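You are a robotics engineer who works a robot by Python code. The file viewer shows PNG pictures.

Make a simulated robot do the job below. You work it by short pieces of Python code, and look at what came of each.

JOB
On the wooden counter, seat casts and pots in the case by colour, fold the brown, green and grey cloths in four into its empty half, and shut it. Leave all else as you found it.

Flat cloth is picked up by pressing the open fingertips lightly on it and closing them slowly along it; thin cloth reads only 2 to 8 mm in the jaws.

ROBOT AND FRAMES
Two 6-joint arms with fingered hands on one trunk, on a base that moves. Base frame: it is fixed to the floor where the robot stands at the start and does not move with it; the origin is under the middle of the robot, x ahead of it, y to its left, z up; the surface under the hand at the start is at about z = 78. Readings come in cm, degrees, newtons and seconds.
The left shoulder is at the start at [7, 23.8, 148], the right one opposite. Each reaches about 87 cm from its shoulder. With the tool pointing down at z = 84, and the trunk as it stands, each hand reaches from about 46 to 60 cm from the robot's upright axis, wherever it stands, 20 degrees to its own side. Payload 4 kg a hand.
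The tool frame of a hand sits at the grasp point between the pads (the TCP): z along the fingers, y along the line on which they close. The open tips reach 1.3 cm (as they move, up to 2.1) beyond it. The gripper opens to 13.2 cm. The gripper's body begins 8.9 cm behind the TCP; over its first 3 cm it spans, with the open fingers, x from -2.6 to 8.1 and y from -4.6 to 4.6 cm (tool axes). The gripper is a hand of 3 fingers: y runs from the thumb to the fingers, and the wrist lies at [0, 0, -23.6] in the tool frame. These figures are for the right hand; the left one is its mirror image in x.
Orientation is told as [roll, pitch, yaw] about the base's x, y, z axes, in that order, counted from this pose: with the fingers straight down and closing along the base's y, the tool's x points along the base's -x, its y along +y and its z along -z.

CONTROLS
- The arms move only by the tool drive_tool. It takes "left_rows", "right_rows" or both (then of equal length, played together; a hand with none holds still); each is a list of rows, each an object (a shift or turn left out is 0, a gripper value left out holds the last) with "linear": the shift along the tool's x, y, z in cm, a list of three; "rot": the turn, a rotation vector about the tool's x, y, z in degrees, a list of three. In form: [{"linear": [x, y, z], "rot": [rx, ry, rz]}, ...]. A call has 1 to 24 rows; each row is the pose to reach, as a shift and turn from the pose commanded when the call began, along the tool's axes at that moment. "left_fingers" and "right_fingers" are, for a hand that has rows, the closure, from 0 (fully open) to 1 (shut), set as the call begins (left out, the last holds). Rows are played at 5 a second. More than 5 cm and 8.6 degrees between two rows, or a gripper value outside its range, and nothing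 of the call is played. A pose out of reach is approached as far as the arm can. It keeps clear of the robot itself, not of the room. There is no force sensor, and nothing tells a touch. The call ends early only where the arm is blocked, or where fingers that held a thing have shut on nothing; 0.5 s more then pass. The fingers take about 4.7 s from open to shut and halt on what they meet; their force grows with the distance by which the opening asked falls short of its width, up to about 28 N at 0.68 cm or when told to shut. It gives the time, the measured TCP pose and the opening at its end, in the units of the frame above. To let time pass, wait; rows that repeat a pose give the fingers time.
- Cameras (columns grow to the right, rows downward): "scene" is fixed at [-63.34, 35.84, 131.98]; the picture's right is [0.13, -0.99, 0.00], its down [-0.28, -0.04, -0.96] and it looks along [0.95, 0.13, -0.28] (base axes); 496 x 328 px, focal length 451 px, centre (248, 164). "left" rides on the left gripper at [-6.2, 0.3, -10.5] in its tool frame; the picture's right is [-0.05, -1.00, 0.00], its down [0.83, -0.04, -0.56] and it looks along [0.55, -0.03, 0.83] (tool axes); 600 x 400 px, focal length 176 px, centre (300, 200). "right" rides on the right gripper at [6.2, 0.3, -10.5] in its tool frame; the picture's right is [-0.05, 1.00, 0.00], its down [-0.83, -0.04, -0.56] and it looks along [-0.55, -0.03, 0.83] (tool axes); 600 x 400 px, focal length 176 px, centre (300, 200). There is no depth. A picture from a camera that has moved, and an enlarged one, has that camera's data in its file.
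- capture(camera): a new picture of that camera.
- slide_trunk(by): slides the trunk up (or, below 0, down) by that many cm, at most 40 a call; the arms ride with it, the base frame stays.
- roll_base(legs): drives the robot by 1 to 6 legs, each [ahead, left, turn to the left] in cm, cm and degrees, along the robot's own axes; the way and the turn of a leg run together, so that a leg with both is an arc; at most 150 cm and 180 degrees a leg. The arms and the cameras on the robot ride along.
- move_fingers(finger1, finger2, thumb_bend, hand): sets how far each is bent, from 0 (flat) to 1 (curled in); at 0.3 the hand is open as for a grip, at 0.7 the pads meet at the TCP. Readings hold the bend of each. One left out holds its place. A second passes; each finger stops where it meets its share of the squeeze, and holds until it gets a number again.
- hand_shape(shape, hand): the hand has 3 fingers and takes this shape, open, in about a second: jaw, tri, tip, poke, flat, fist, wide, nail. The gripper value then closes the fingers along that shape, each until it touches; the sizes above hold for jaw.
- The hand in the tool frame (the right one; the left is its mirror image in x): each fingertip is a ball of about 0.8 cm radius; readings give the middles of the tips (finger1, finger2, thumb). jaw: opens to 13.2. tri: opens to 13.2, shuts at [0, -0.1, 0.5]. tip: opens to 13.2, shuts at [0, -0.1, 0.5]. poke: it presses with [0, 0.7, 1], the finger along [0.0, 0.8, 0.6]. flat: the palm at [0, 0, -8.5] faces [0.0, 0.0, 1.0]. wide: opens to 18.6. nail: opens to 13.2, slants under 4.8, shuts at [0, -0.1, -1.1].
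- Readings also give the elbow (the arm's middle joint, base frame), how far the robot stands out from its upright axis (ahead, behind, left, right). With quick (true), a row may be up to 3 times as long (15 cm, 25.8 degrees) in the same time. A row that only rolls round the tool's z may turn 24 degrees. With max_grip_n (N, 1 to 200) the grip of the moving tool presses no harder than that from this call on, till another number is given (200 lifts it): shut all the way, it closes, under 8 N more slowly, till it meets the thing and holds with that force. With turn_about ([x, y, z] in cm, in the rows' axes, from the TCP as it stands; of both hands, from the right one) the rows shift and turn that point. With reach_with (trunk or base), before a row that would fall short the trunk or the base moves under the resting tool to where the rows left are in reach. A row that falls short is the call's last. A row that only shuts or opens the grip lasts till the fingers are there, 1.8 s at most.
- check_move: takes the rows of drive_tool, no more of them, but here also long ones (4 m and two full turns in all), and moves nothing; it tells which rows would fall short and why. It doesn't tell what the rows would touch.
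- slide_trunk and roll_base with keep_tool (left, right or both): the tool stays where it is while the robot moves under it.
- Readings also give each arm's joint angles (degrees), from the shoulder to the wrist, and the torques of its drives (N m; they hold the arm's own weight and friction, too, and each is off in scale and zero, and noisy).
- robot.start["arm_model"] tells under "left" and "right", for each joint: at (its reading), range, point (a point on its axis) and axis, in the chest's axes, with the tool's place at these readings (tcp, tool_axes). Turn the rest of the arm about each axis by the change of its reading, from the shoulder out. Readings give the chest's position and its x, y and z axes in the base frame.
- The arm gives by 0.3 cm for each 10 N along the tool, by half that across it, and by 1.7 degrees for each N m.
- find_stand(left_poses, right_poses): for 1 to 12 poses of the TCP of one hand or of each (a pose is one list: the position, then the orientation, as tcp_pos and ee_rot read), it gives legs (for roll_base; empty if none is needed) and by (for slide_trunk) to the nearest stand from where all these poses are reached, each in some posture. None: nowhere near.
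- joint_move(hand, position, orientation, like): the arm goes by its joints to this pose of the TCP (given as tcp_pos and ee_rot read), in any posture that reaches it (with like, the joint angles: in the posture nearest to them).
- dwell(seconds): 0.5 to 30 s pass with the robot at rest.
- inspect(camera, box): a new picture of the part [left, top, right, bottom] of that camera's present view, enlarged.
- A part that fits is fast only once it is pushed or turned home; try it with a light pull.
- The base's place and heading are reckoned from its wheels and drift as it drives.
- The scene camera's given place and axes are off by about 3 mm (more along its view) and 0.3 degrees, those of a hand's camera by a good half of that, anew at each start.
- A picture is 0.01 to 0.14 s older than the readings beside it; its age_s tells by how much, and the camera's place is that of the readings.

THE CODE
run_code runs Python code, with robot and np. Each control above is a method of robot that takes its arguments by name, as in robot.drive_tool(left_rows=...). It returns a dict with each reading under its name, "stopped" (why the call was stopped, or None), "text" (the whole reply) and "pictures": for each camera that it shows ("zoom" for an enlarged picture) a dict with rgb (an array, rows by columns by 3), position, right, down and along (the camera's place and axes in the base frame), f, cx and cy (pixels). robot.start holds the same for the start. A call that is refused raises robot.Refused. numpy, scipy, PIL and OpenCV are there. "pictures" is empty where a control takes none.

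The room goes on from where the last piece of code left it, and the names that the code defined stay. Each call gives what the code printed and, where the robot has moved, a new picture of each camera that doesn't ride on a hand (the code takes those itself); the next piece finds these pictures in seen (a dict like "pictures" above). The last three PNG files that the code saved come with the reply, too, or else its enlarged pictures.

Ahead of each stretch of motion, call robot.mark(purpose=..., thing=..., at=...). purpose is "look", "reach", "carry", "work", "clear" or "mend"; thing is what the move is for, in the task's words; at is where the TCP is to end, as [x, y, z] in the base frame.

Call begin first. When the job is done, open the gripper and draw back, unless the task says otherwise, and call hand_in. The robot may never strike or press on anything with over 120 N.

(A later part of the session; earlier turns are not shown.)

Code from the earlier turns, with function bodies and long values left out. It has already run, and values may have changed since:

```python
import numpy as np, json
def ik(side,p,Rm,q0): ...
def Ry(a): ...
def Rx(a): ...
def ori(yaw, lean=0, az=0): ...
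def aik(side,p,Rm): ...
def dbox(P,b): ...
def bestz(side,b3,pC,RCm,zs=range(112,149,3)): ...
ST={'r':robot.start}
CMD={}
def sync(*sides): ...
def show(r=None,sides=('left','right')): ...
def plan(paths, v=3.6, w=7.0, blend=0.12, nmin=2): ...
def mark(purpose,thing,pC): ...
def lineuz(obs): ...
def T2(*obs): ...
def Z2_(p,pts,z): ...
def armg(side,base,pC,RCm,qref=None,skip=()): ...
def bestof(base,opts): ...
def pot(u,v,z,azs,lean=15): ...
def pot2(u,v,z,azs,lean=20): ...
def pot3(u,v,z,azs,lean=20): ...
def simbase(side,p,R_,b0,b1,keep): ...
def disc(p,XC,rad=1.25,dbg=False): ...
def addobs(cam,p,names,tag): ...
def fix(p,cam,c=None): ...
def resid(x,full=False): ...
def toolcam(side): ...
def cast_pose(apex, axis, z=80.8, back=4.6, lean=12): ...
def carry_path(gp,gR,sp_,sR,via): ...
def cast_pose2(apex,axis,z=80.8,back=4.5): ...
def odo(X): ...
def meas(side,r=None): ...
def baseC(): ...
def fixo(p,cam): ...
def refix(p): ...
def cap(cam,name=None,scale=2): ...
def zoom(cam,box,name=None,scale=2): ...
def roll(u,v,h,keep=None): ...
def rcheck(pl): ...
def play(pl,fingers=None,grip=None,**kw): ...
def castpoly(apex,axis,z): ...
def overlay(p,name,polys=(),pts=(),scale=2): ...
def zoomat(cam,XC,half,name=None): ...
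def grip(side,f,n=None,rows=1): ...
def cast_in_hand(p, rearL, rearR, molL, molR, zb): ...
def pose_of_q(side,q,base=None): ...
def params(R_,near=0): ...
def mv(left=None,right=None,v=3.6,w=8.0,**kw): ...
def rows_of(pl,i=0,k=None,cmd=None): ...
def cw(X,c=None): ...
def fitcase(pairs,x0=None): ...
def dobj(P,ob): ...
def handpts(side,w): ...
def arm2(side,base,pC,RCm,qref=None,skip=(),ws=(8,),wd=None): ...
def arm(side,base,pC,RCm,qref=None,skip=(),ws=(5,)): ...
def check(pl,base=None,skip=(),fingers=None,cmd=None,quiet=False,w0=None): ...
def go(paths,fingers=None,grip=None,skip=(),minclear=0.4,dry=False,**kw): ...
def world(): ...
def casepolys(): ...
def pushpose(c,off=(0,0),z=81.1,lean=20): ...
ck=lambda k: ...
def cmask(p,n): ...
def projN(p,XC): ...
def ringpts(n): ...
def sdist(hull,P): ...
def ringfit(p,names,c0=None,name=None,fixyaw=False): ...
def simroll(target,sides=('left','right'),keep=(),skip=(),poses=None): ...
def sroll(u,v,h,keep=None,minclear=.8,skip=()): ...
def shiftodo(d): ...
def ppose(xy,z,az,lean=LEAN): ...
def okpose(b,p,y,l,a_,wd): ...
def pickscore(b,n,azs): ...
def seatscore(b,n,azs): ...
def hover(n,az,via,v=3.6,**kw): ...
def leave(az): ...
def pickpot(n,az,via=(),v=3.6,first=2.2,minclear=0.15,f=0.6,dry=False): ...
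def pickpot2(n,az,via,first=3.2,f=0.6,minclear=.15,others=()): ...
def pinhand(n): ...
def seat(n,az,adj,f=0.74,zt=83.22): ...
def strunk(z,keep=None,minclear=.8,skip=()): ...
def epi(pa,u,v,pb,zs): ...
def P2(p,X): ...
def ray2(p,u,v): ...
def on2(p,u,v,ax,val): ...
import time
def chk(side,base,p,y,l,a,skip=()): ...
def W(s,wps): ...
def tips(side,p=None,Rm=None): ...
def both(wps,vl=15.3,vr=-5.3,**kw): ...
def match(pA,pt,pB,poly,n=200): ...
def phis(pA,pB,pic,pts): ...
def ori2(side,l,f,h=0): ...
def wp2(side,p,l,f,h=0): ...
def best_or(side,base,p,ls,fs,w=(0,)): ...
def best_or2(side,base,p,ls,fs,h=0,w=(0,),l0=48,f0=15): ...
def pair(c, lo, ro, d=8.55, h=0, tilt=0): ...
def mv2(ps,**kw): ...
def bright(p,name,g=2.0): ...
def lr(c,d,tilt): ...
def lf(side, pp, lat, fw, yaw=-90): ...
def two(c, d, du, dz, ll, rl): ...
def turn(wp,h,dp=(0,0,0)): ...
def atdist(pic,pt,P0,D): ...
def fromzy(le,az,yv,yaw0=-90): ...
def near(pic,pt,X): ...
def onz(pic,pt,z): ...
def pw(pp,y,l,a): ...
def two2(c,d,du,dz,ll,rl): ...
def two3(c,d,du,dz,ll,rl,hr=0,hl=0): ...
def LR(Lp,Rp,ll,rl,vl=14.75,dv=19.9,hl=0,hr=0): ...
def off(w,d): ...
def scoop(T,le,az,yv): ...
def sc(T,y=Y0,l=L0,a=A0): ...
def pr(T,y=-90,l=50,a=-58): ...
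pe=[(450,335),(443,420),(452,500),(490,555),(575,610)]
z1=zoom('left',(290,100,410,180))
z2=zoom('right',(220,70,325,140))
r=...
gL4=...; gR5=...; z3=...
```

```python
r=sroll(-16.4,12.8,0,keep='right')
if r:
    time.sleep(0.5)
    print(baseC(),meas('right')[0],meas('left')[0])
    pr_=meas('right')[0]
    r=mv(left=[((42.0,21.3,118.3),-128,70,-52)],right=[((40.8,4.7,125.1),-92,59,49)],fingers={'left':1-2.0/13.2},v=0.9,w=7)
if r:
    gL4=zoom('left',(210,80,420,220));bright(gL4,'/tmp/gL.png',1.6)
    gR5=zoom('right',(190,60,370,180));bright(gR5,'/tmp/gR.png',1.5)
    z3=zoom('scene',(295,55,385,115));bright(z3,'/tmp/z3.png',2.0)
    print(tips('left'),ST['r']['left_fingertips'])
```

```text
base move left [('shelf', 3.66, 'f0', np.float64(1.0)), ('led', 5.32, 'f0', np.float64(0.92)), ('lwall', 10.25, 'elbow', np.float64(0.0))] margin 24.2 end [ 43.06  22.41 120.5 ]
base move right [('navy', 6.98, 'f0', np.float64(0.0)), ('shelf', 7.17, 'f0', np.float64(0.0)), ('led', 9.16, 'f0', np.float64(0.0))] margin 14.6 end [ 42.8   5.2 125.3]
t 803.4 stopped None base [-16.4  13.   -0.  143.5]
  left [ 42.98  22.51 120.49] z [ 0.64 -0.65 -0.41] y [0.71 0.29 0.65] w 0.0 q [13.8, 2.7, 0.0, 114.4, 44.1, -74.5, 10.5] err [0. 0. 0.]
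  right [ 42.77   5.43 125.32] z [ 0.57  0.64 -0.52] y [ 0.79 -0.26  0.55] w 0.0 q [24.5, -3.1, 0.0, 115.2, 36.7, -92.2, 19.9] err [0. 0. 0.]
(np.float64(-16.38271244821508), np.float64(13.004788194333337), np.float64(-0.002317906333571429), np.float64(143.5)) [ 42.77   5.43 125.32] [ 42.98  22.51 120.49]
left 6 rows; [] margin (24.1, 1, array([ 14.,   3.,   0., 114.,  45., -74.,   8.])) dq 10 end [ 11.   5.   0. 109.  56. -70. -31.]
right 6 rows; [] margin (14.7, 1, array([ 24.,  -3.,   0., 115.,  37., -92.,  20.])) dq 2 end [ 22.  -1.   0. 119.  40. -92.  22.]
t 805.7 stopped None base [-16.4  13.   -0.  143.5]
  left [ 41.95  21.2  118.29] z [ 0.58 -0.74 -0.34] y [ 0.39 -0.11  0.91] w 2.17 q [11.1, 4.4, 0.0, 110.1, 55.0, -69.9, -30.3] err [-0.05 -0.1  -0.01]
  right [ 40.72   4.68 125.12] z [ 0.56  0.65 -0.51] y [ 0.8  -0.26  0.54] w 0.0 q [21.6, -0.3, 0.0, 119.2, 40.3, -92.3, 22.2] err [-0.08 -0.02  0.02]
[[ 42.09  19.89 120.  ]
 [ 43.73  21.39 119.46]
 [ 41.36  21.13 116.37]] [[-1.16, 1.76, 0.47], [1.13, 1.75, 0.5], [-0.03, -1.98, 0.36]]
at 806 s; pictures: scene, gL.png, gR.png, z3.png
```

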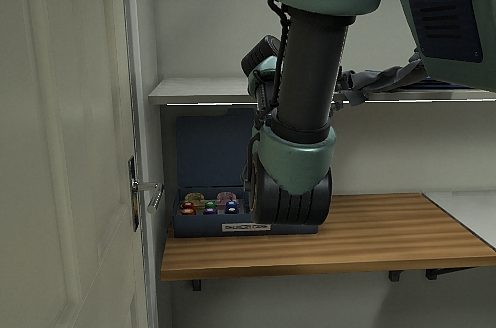

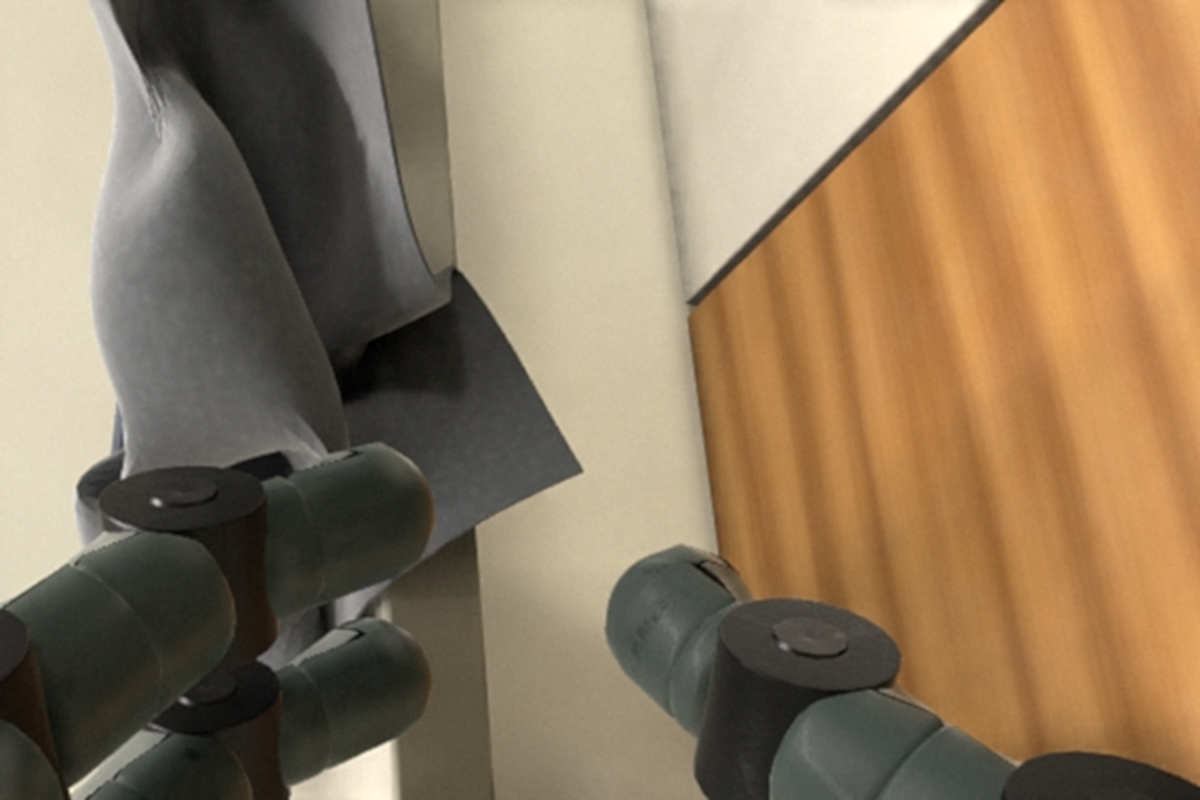

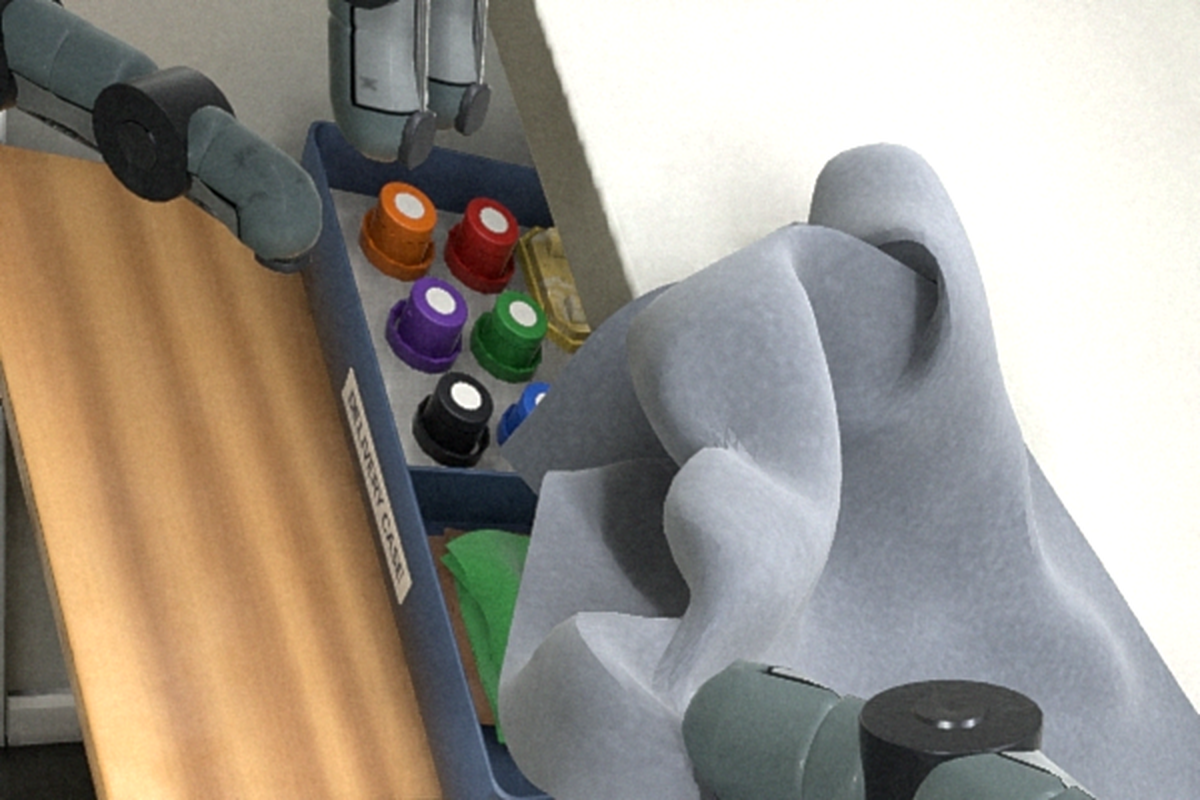

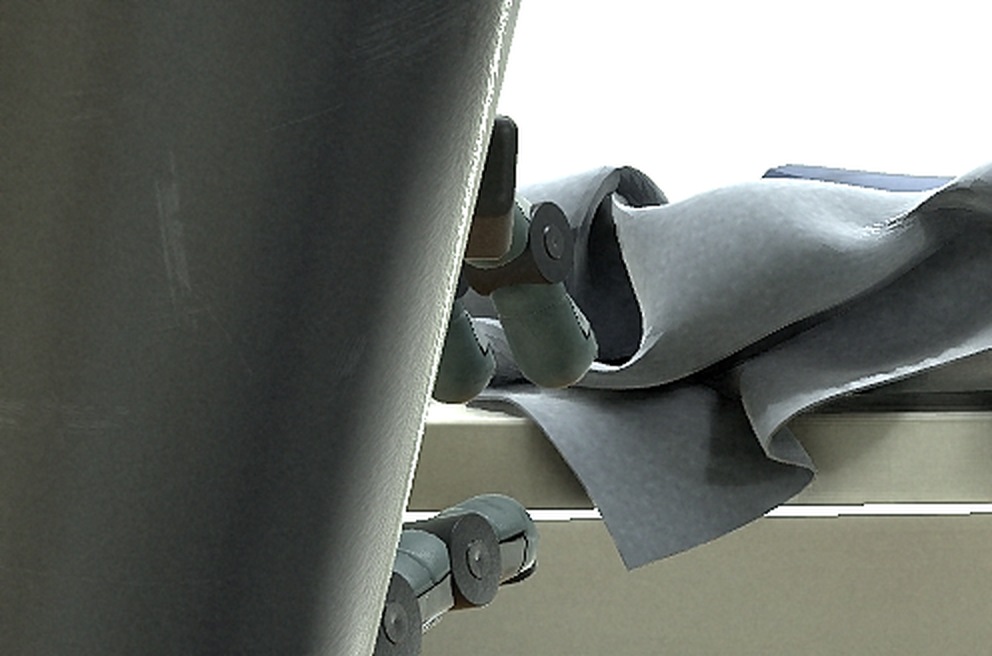

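```python
c2,e=T2((gL4,583,471),(gR5,500,449),(z3,628,570));print(c2,e,T2((gL4,583,471),(gR5,500,449)),T2((gL4,583,471),(z3,628,570)))
print('low',T2((gL4,457,268),(z3,816,474)),'kink',T2((gL4,450,300),(z3,768,455),(gR5,545,472)))
se=[(628,570),(600,515),(575,475),(545,432),(515,402),(470,398)]
for p in [(530,497),(475,527),(425,558),(390,580)]: print('side',match(gL4,p,z3,se),match(gL4,p,gR5,[(500,449),(560,372),(600,330),(640,298),(670,285)]))
fe=[(628,570),(700,546),(760,518),(800,495),(816,474)]
for p in [(550,410),(520,358),(490,310)]: print('front',match(gL4,p,z3,fe))
print(on2(gL4,475,535,2,116),on2(gL4,385,620,2,117.9),on2(gR5,632,290,2,117.9))
```

```text
[ 45.52  17.08 115.1 ] [0.19, 0.19, 0.05] (array([ 45.55,  17.12, 115.06]), [0.18, 0.18]) (array([ 45.05,  17.22, 115.19]), [0.04, 0.04])
low (array([ 45.86,  13.11, 116.95]), [0.09, 0.09]) kink (array([ 44.81,  14.65, 117.64]), [0.1, 0.18, 0.21])
side (array([ 43.36,  18.75, 117.16]), 0.0, (np.float64(584.0), np.float64(489.0))) (array([ 45.96,  17.41, 115.74]), 0.0, (np.float64(519.0), np.float64(424.0)))
side (array([ 44.61,  18.73, 117.47]), 0.0, (np.float64(568.0), np.float64(465.0))) (array([ 46.52,  17.84, 116.58]), 0.0, (np.float64(553.0), np.float64(382.0)))
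side (array([ 45.41,  18.97, 117.99]), 0.0, (np.float64(546.0), np.float64(434.0))) (array([ 47.14,  18.24, 117.3 ]), 0.0, (np.float64(587.0), np.float64(343.0)))
side (array([ 46.8 ,  18.84, 118.09]), 0.0, (np.float64(533.0), np.float64(420.0))) (array([ 47.64,  18.51, 117.79]), 0.0, (np.float64(615.0), np.float64(318.0)))
front (array([ 45.41,  15.98, 115.5 ]), 0.0, (np.float64(680.0), np.float64(553.0)))
front (array([ 45.67,  14.88, 115.86]), 0.0, (np.float64(729.0), np.float64(532.0)))
front (array([ 45.85,  13.89, 116.29]), 0.0, (np.float64(774.0), np.float64(510.0)))
[ 47.78  17.4  116.  ] [ 47.67  19.26 117.9 ] [ 48.22  19.19 117.9 ]
at 806 s; pictures: none, as the robot has not moved
```

```python
c2=np.array([45.55,17.1,115.08]);eS=np.array([1.59,1.14,2.22]);eS/=np.linalg.norm(eS);eE=np.array([.15,-2.22,.78]);eE-=eS*(eE@eS);eE/=np.linalg.norm(eE);n2=np.cross(eE,eS);print(eS,eE,n2)
rid=[(630,345),(640,400),(660,445),(680,462)]
for p in [(348,440),(340,385),(320,330),(300,285),(265,210),(230,140)]: print('ridge',match(gL4,p,gR5,[(660,295),(635,320)]+rid))
# shelf edge from two planes
def plane(p,a,b):
    o,d1=ray2(p,*a);_,d2=ray2(p,*b);n=np.cross(d1,d2);return n,n@o
n_a,d_a=plane(gL4,(388,600),(398,790));n_b,d_b=plane(gR5,(632,290),(535,10))
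print('edge',np.linalg.solve(np.array([n_a,n_b,[0,1,0]]),[d_a,d_b,19]))
thL=np.array([-0.03,-1.98,0.36])
b0=baseC()
for le,az,yv in [(82,-62,(-.6,0,.8)),(90,-65,(-.6,0,.8)),(100,-65,(-.6,0,.8)),(100,-70,(-.7,0,.7)),(108,-65,(-.7,0,.7)),(95,-58,(-.5,0,.85))]:
    y,l,a=fromzy(le,az,yv,-150);R_=ori(y,l,a);yy=R_[:,1]
    ang=np.arccos(yy@n2);t=yy-n2*(yy@n2);t/=np.linalg.norm(t);F=c2+1.6*eS+1.6*eE-0.9*ang*t;T=F-0.9*n2
    p=T-R_@thL;q,m,out,_,_=arm2('left',b0,p,R_,ws=(2.2,))
    print(np.round([y,l,a]),'y',yy.round(2),'T',T.round(2),'link.n',(( -1.1*yy-2.6*R_[:,2])@n2/2.82).round(2),q,m,out['shelf'],out['led'],'f',(p+R_@[1.13,1.75,.5]).round(1),(p+R_@[-1.16,1.75,.5]).round(1))
```

```text
[0.54 0.39 0.75] [ 0.11 -0.91  0.39] [-0.84  0.13  0.53]
ridge (array([ 46.94,  16.28, 118.68]), 0.0, (np.float64(636.0), np.float64(380.0)))
ridge (array([ 46.79,  15.34, 118.83]), 0.0, (np.float64(648.0), np.float64(417.0)))
ridge (array([ 46.52,  14.52, 119.23]), 0.0, (np.float64(658.0), np.float64(441.0)))
ridge (array([ 46.1 ,  14.07, 119.71]), 0.04, (np.float64(659.0), np.float64(443.0)))
ridge (array([ 45.41,  13.39, 120.47]), 0.1, (np.float64(659.0), np.float64(443.0)))
ridge (array([ 44.82,  12.8 , 121.14]), 0.13, (np.float64(660.0), np.float64(445.0)))
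edge [ 48.56  19.   117.51]
[-187.   82.  -62.] y [-0.45 -0.37  0.81] T [ 47.15  16.6  116.03] link.n 0.23 [  20.    0.    0.   87.   73.  -66. -102.] 20.3 (0.27, 'th0') (0.97, 'th0') f [ 46.4  15.5 119.7] [ 44.7  14.7 118.4]
[-189.   90.  -65.] y [-0.51 -0.24  0.83] T [ 47.15  16.47 116.06] link.n 0.11 [  21.    2.    0.   80.   87.  -66. -112.] 23.1 (0.28, 'th0') (0.98, 'th0') f [ 46.2  15.9 119.8] [ 44.5  15.1 118.5]
[-188.  100.  -65.] y [-0.56 -0.1   0.82] T [ 47.16  16.34 116.1 ] link.n -0.0 [  20.    1.    0.   73.  101.  -65. -124.] 22.3 (0.28, 'th0') (0.98, 'th0') f [ 46.   16.4 119.8] [ 44.3  15.3 118.6]
[-202.  100.  -70.] y [-0.67 -0.11  0.73] T [ 47.23  16.35 116.22] link.n -0.08 [  24.    2.    0.   68.  102.  -71. -134.] 25.1 (0.22, 'th0') (0.93, 'th0') f [ 45.5  16.2 119.7] [ 44.   15.4 118.2]
[-195.  108.  -65.] y [-0.68 -0.06  0.73] T [ 47.23  16.3  116.23] link.n -0.11 [  21.    0.    0.   66.  111.  -67. -141.] 20.8 (0.22, 'th0') (0.93, 'th0') f [ 45.5  16.6 119.7] [ 44.1  15.4 118.3]
[-174.   95.  -58.] y [-0.41 -0.17  0.9 ] T [ 47.09  16.4  115.98] link.n 0.15 [  16.   -0.    0.   83.   90.  -58. -108.] 17.1 (0.33, 'th0') (1.03, 'th0') f [ 46.5  16.3 119.8] [ 44.8  15.1 118.8]
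at 806 s; pictures: none, as the robot has not moved
```

```python
def scL(T,y,l,a): return (np.array(T)-ori(y,l,a)@thL,y,l,a)
r=mv(left=[scL((44.3,21.2,115.3),-170,84,-61),scL((46.5,19.2,115.1),-192,91,-66),scL((47.05,17.4,115.4),-196,92,-67),scL((47.12,16.45,116.0),-196,92,-67)],v=[1.6,1.4,0.9,0.7],w=8.3,minclear=0.15)
if r:
    gL4=zoom('left',(225,120,390,230));bright(gL4,'/tmp/gL.png',1.8)
    gR5=zoom('right',(205,80,340,170));bright(gR5,'/tmp/gR.png',1.5)
    z3=zoom('scene',(320,65,395,115));bright(z3,'/tmp/z3.png',2.0)
    print(tips('left'),ST['r']['left_fingertips'])
```

```text
left 12 rows; [('shelf', 0.33, 'th0', 12), ('led', 1.03, 'th0', 12)] margin (24.3, 12, array([  22.,    2.,    0.,   77.,   90.,  -67., -120.])) dq 14 end [  22.    2.    0.   77.   90.  -67. -120.]
t 808.7 stopped None base [-16.4  13.1   0.  143.5]
  left [ 45.66  16.46 117.3 ] z [ 0.39 -0.92  0.03] y [-0.59 -0.23  0.78] w 2.23 q [21.0, 1.9, 0.0, 78.2, 89.6, -67.4, -119.6] err [-0.18  0.11 -0.24]
[[ 43.99  15.26 117.95]
 [ 45.63  15.97 119.38]
 [ 47.02  16.53 115.7 ]] [[-1.16, 1.76, 0.47], [1.13, 1.75, 0.5], [-0.02, -2.06, 0.43]]
at 809 s; pictures: scene, gL.png, gR.png, z3.png
```

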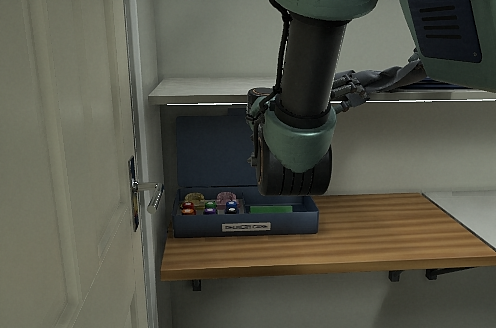

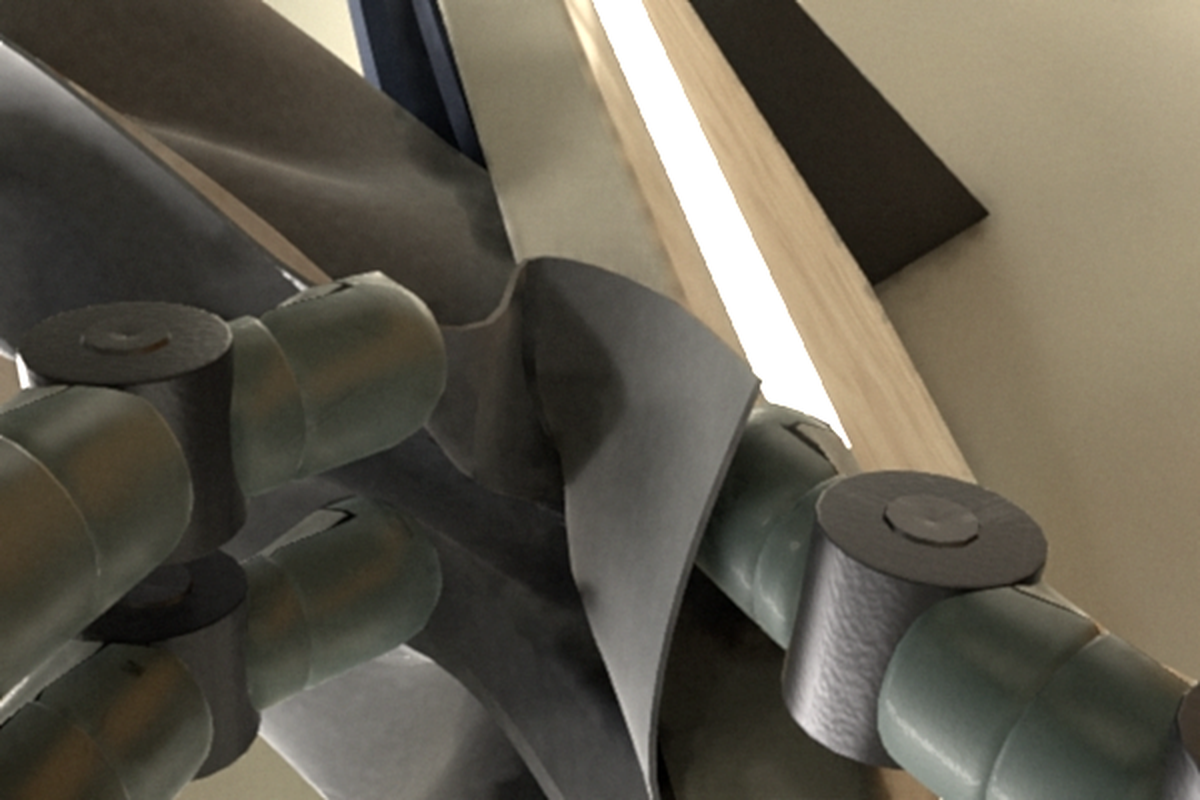

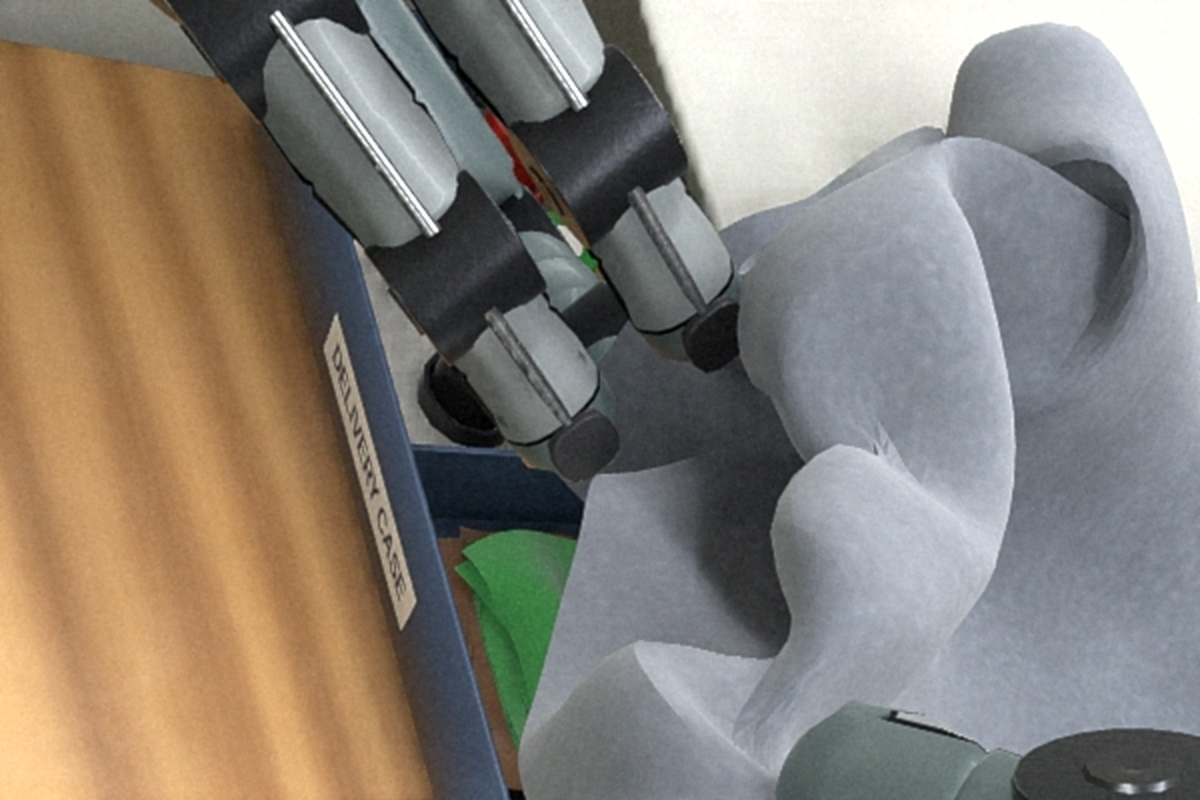

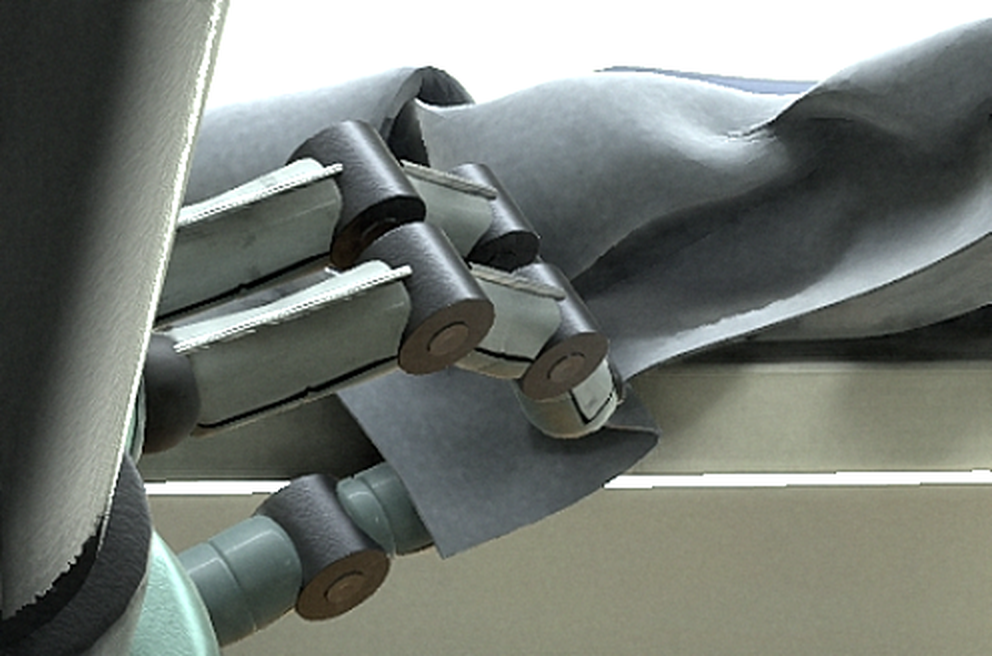

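```python
p0,R_=CMD['left'];y,l,a=params(R_,-196)
r=mv(left=[(p0+np.array([-0.05,-0.35,0.0]),y,l,a)],v=0.4,minclear=0.1)
if r:
    print(tips('left'))
    gL4=zoom('left',(225,120,390,230));bright(gL4,'/tmp/gL0.png',1.8)
    p0=CMD['left'][0]
    r=mv(left=[(p0+np.array([0.15,0.1,-0.2]),y,l,a)],fingers={'left':1.0},grip=200,v=0.05,minclear=-0.5)
if r:
    time.sleep(0.6)
    gL4=zoom('left',(225,120,390,230));bright(gL4,'/tmp/gL.png',1.8)
    z3=zoom('scene',(320,65,395,115));bright(z3,'/tmp/z3.png',2.0)
    print(tips('left'),ST['r']['left_fingertips'])
```

```text
left 2 rows; [('shelf', 0.33, 'th0', 1), ('led', 1.03, 'th0', 1)] margin (23.0, 2, array([  22.,    1.,    0.,   77.,   90.,  -67., -120.])) dq 2 end [  22.    1.    0.   77.   90.  -67. -120.]
t 809.6 stopped None base [-16.4  13.1  -0.  143.5]
  left [ 45.6   16.03 117.34] z [ 0.39 -0.92  0.03] y [-0.59 -0.23  0.78] w 1.93 q [20.9, 1.3, 0.0, 78.5, 89.0, -67.3, -119.5] err [-0.18  0.03 -0.2 ]
[[ 43.93  14.83 117.99]
 [ 45.57  15.54 119.42]
 [ 47.04  16.03 115.69]]
left 7 rows; [('shelf', 0.5, 'th0', 1), ('led', 1.21, 'th0', 1)] margin (23.1, 1, array([  22.,    1.,    0.,   77.,   90.,  -67., -120.])) dq 3 end [  22.    2.    0.   76.   90.  -67. -121.]
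t 812.4 stopped None base [-16.4  13.   -0.  143.5]
  left [ 45.82  15.98 117.41] z [ 0.39 -0.92  0.03] y [-0.59 -0.22  0.77] w 0.0 q [21.4, 1.3, 0.0, 77.7, 89.5, -67.3, -120.3] err [-0.12 -0.13  0.07]
[[ 45.37  15.45 116.35]
 [ 46.94  16.29 117.96]
 [ 46.74  15.98 116.41]] [[-1.16, -0.44, 0.28], [1.24, -0.31, 0.17], [0.02, -1.32, 0.33]]
at 812 s; pictures: scene, gL0.png, gL.png, z3.png
```

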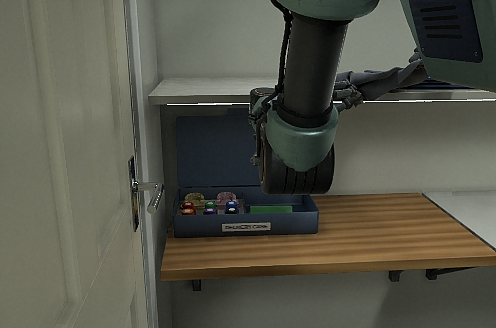

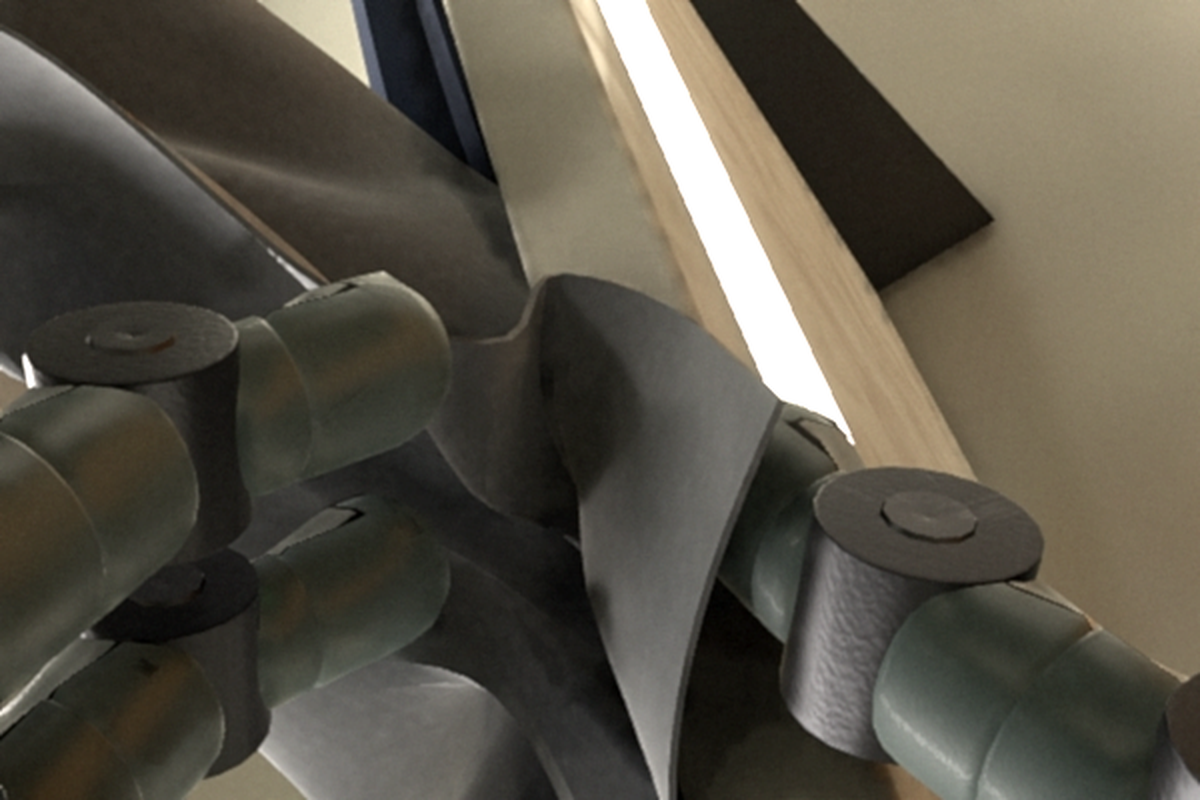

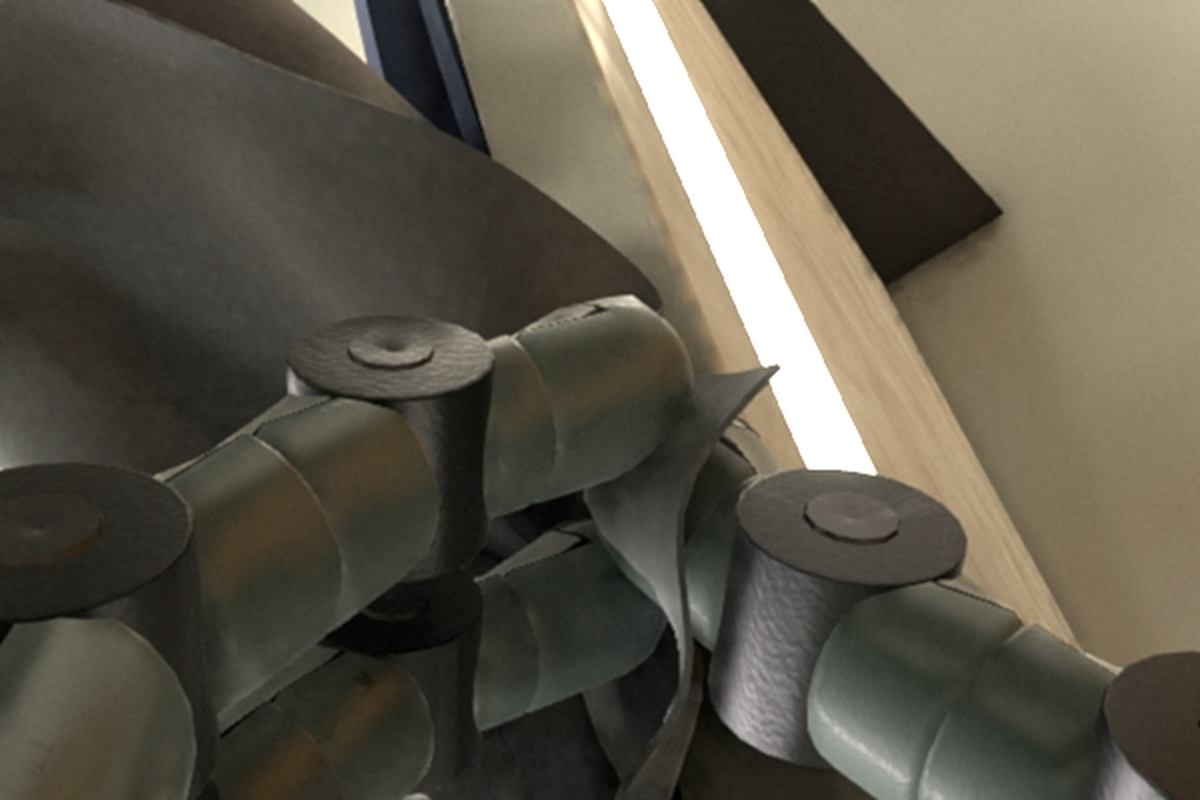

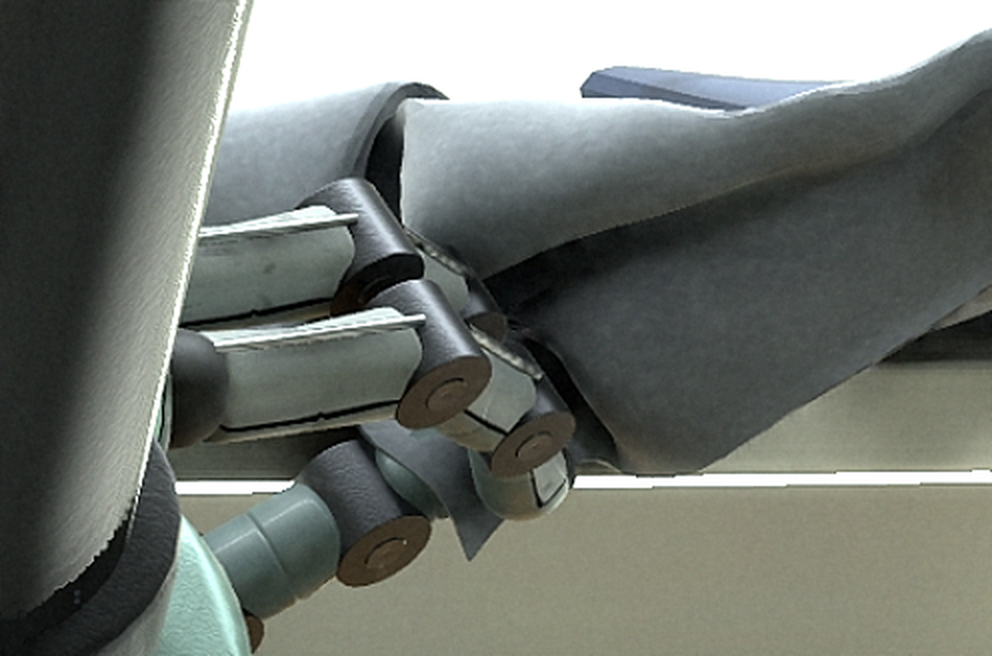

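```python
mark('carry','grey cloth',(36.5,23,122))
r=mv(left=[((44.6,16.5,118.2),-188,90,-67),((43,18.3,119.6),-160,83,-66),((40.2,21,121.2),-123,74,-66),((36.5,22.8,122),-95,68,-66)],
     right=[((40.4,4.6,124.9),-92,59,49),((39.5,4.2,124.2),-92,57,51),((38,3.7,123),-91,54,53),((36.3,3.2,122.2),-90,52,55)],v=1.5,w=7.5,minclear=0.1)
if r:
    time.sleep(0.7)
    pL=cap('left');bright(pL,'/tmp/L.png',1.5);pR=cap('right');bright(pR,'/tmp/R.png',1.5)
    z3=zoom('scene',(290,30,440,130));bright(z3,'/tmp/z3.png',2.0)
    print(ST['r']['left_fingertips'],ST['r']['right_fingertips'])
```

```text
left 15 rows; [('shelf', 1.25, 'th0', 1), ('led', 2.05, 'th0', 1)] margin (23.8, 1, array([  21.,    2.,    0.,   78.,   89.,  -67., -117.])) dq 12 end [ 14.  16.   0. 114.  73. -80.  17.]
right 15 rows; [] margin (15.3, 15, array([  19.,    4.,    0.,  122.,   45., -100.,   25.])) dq 2 end [  19.    4.    0.  122.   45. -100.   25.]
t 815.9 stopped None base [-16.4  13.   -0.  143.5]
  left [ 36.46  22.69 122.03] z [ 0.38 -0.85 -0.38] y [0.87 0.19 0.45] w 0.0 q [13.8, 15.8, 0.0, 114.4, 72.0, -80.3, 17.3] err [-0.04 -0.11  0.03]
  right [ 36.23   3.21 122.23] z [ 0.46  0.64 -0.61] y [ 0.87 -0.18  0.46] w 0.0 q [18.3, 4.2, 0.0, 123.1, 44.9, -99.6, 25.1] err [-0.07  0.01  0.03]
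[[-1.22, -0.32, 0.47], [1.2, -0.46, 0.26], [0.02, -1.32, 0.33]] [[1.15, 0.24, 0.48], [-1.21, 0.26, 0.6], [-0.03, -0.39, 0.43]]
at 820 s; pictures: scene, L.png, R.png, z3.png
```

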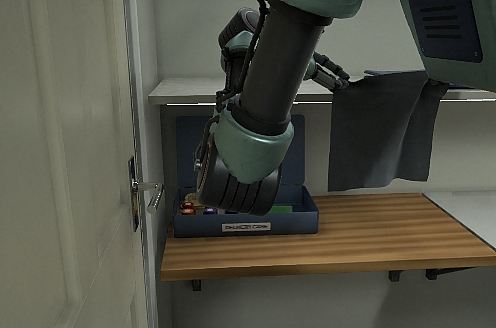

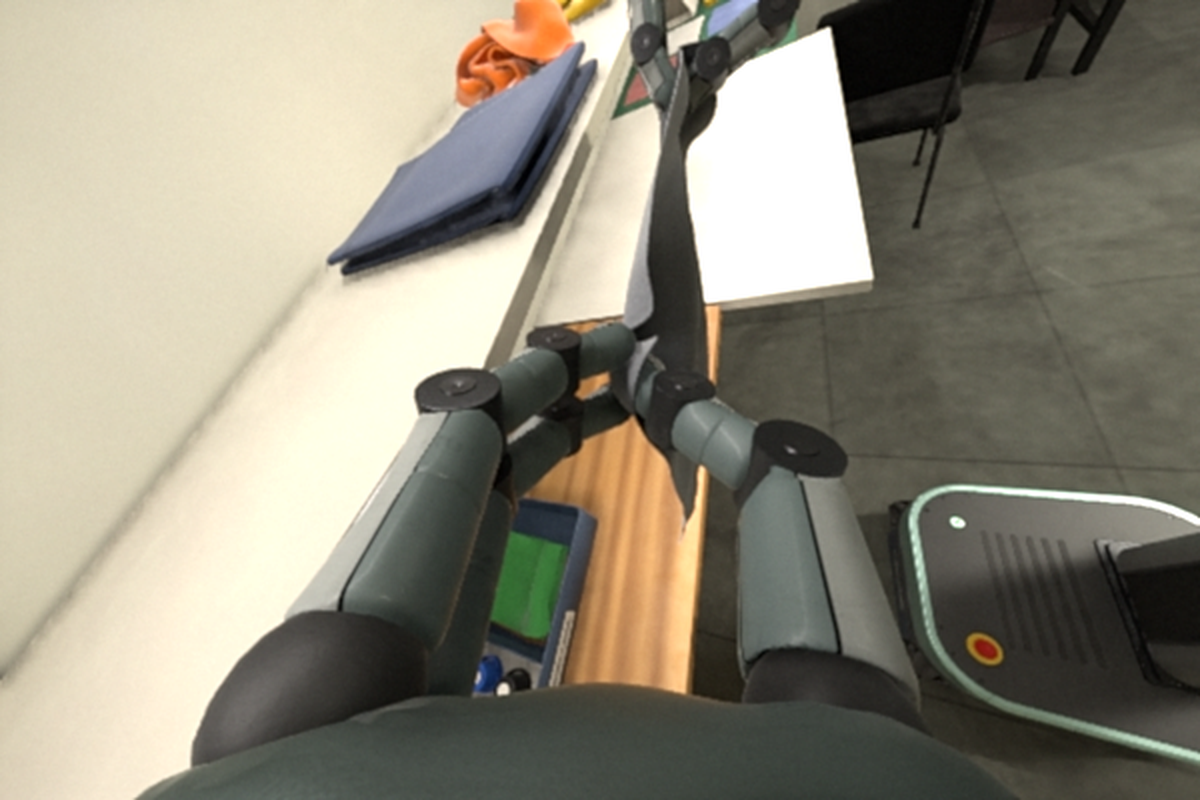

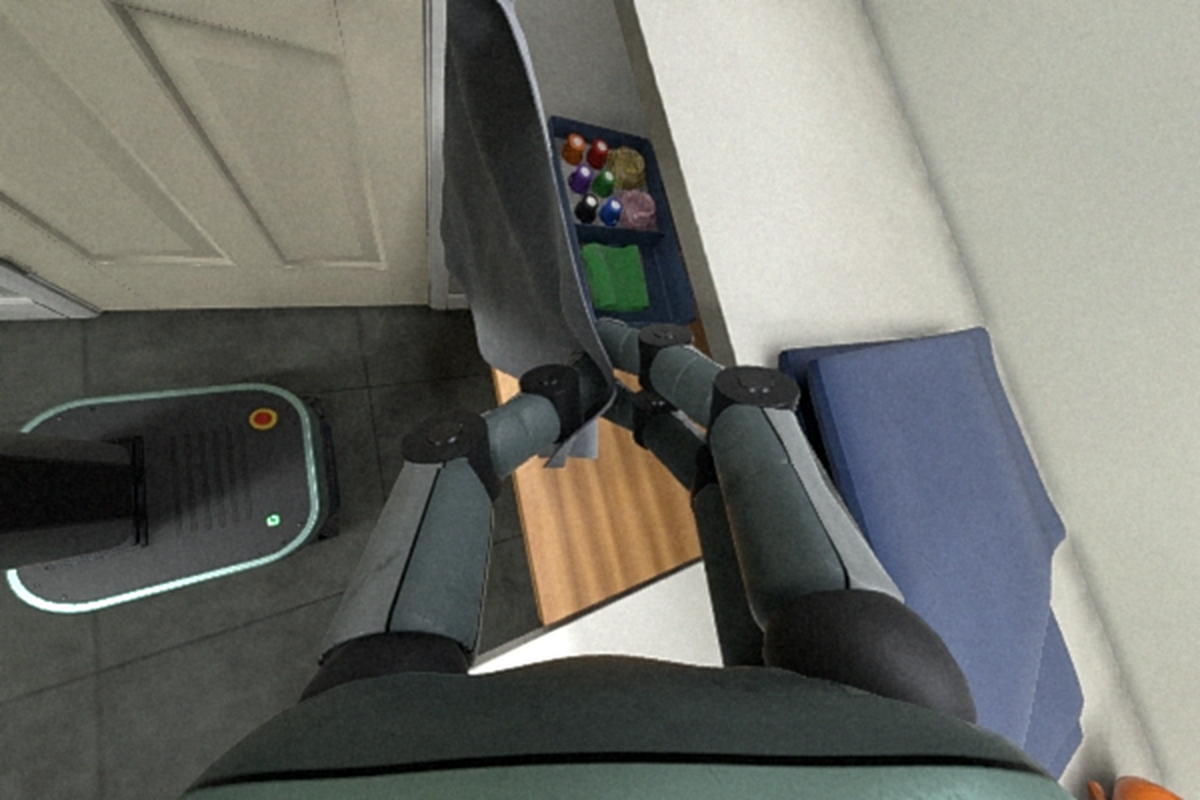

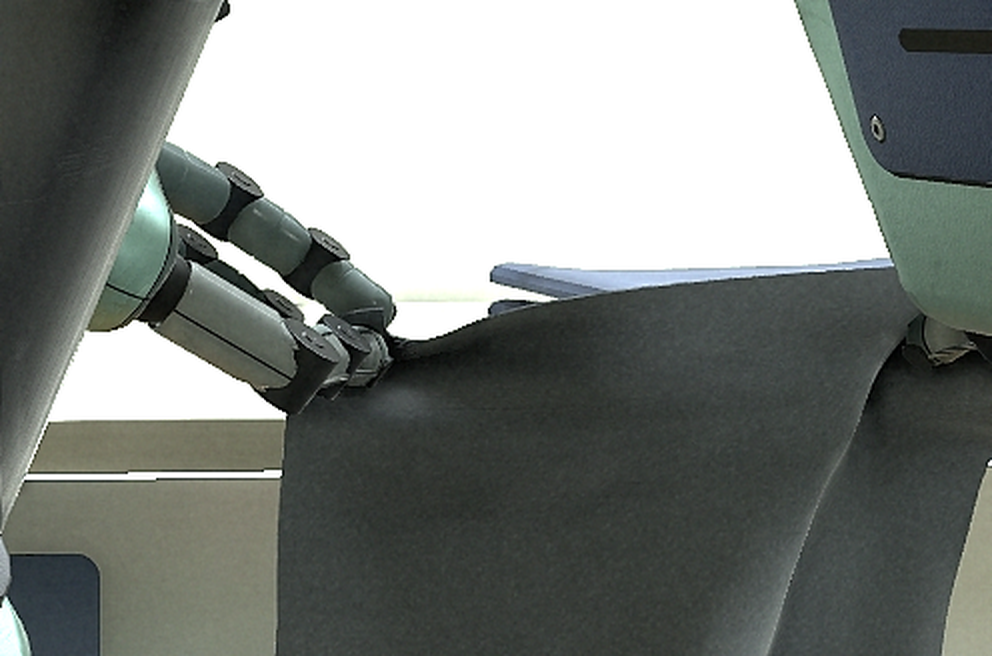

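```python
z3=zoom('scene',(285,60,495,200));bright(z3,'/tmp/z3.png',2.6)
gL4=zoom('left',(230,0,440,290));bright(gL4,'/tmp/gL.png',2.2)
gR5=zoom('right',(200,130,380,250));bright(gR5,'/tmp/gR.png',2.2)
print(tips('left'),tips('right'))
```

```text
[[ 35.98  21.63 122.69]
 [ 36.53  22.99 120.75]
 [ 35.44  22.18 121.29]] [[ 36.45   4.33 122.79]
 [ 36.95   2.65 121.2 ]
 [ 36.09   3.53 121.77]]
at 821 s; pictures: z3.png, gL.png, gR.png
```

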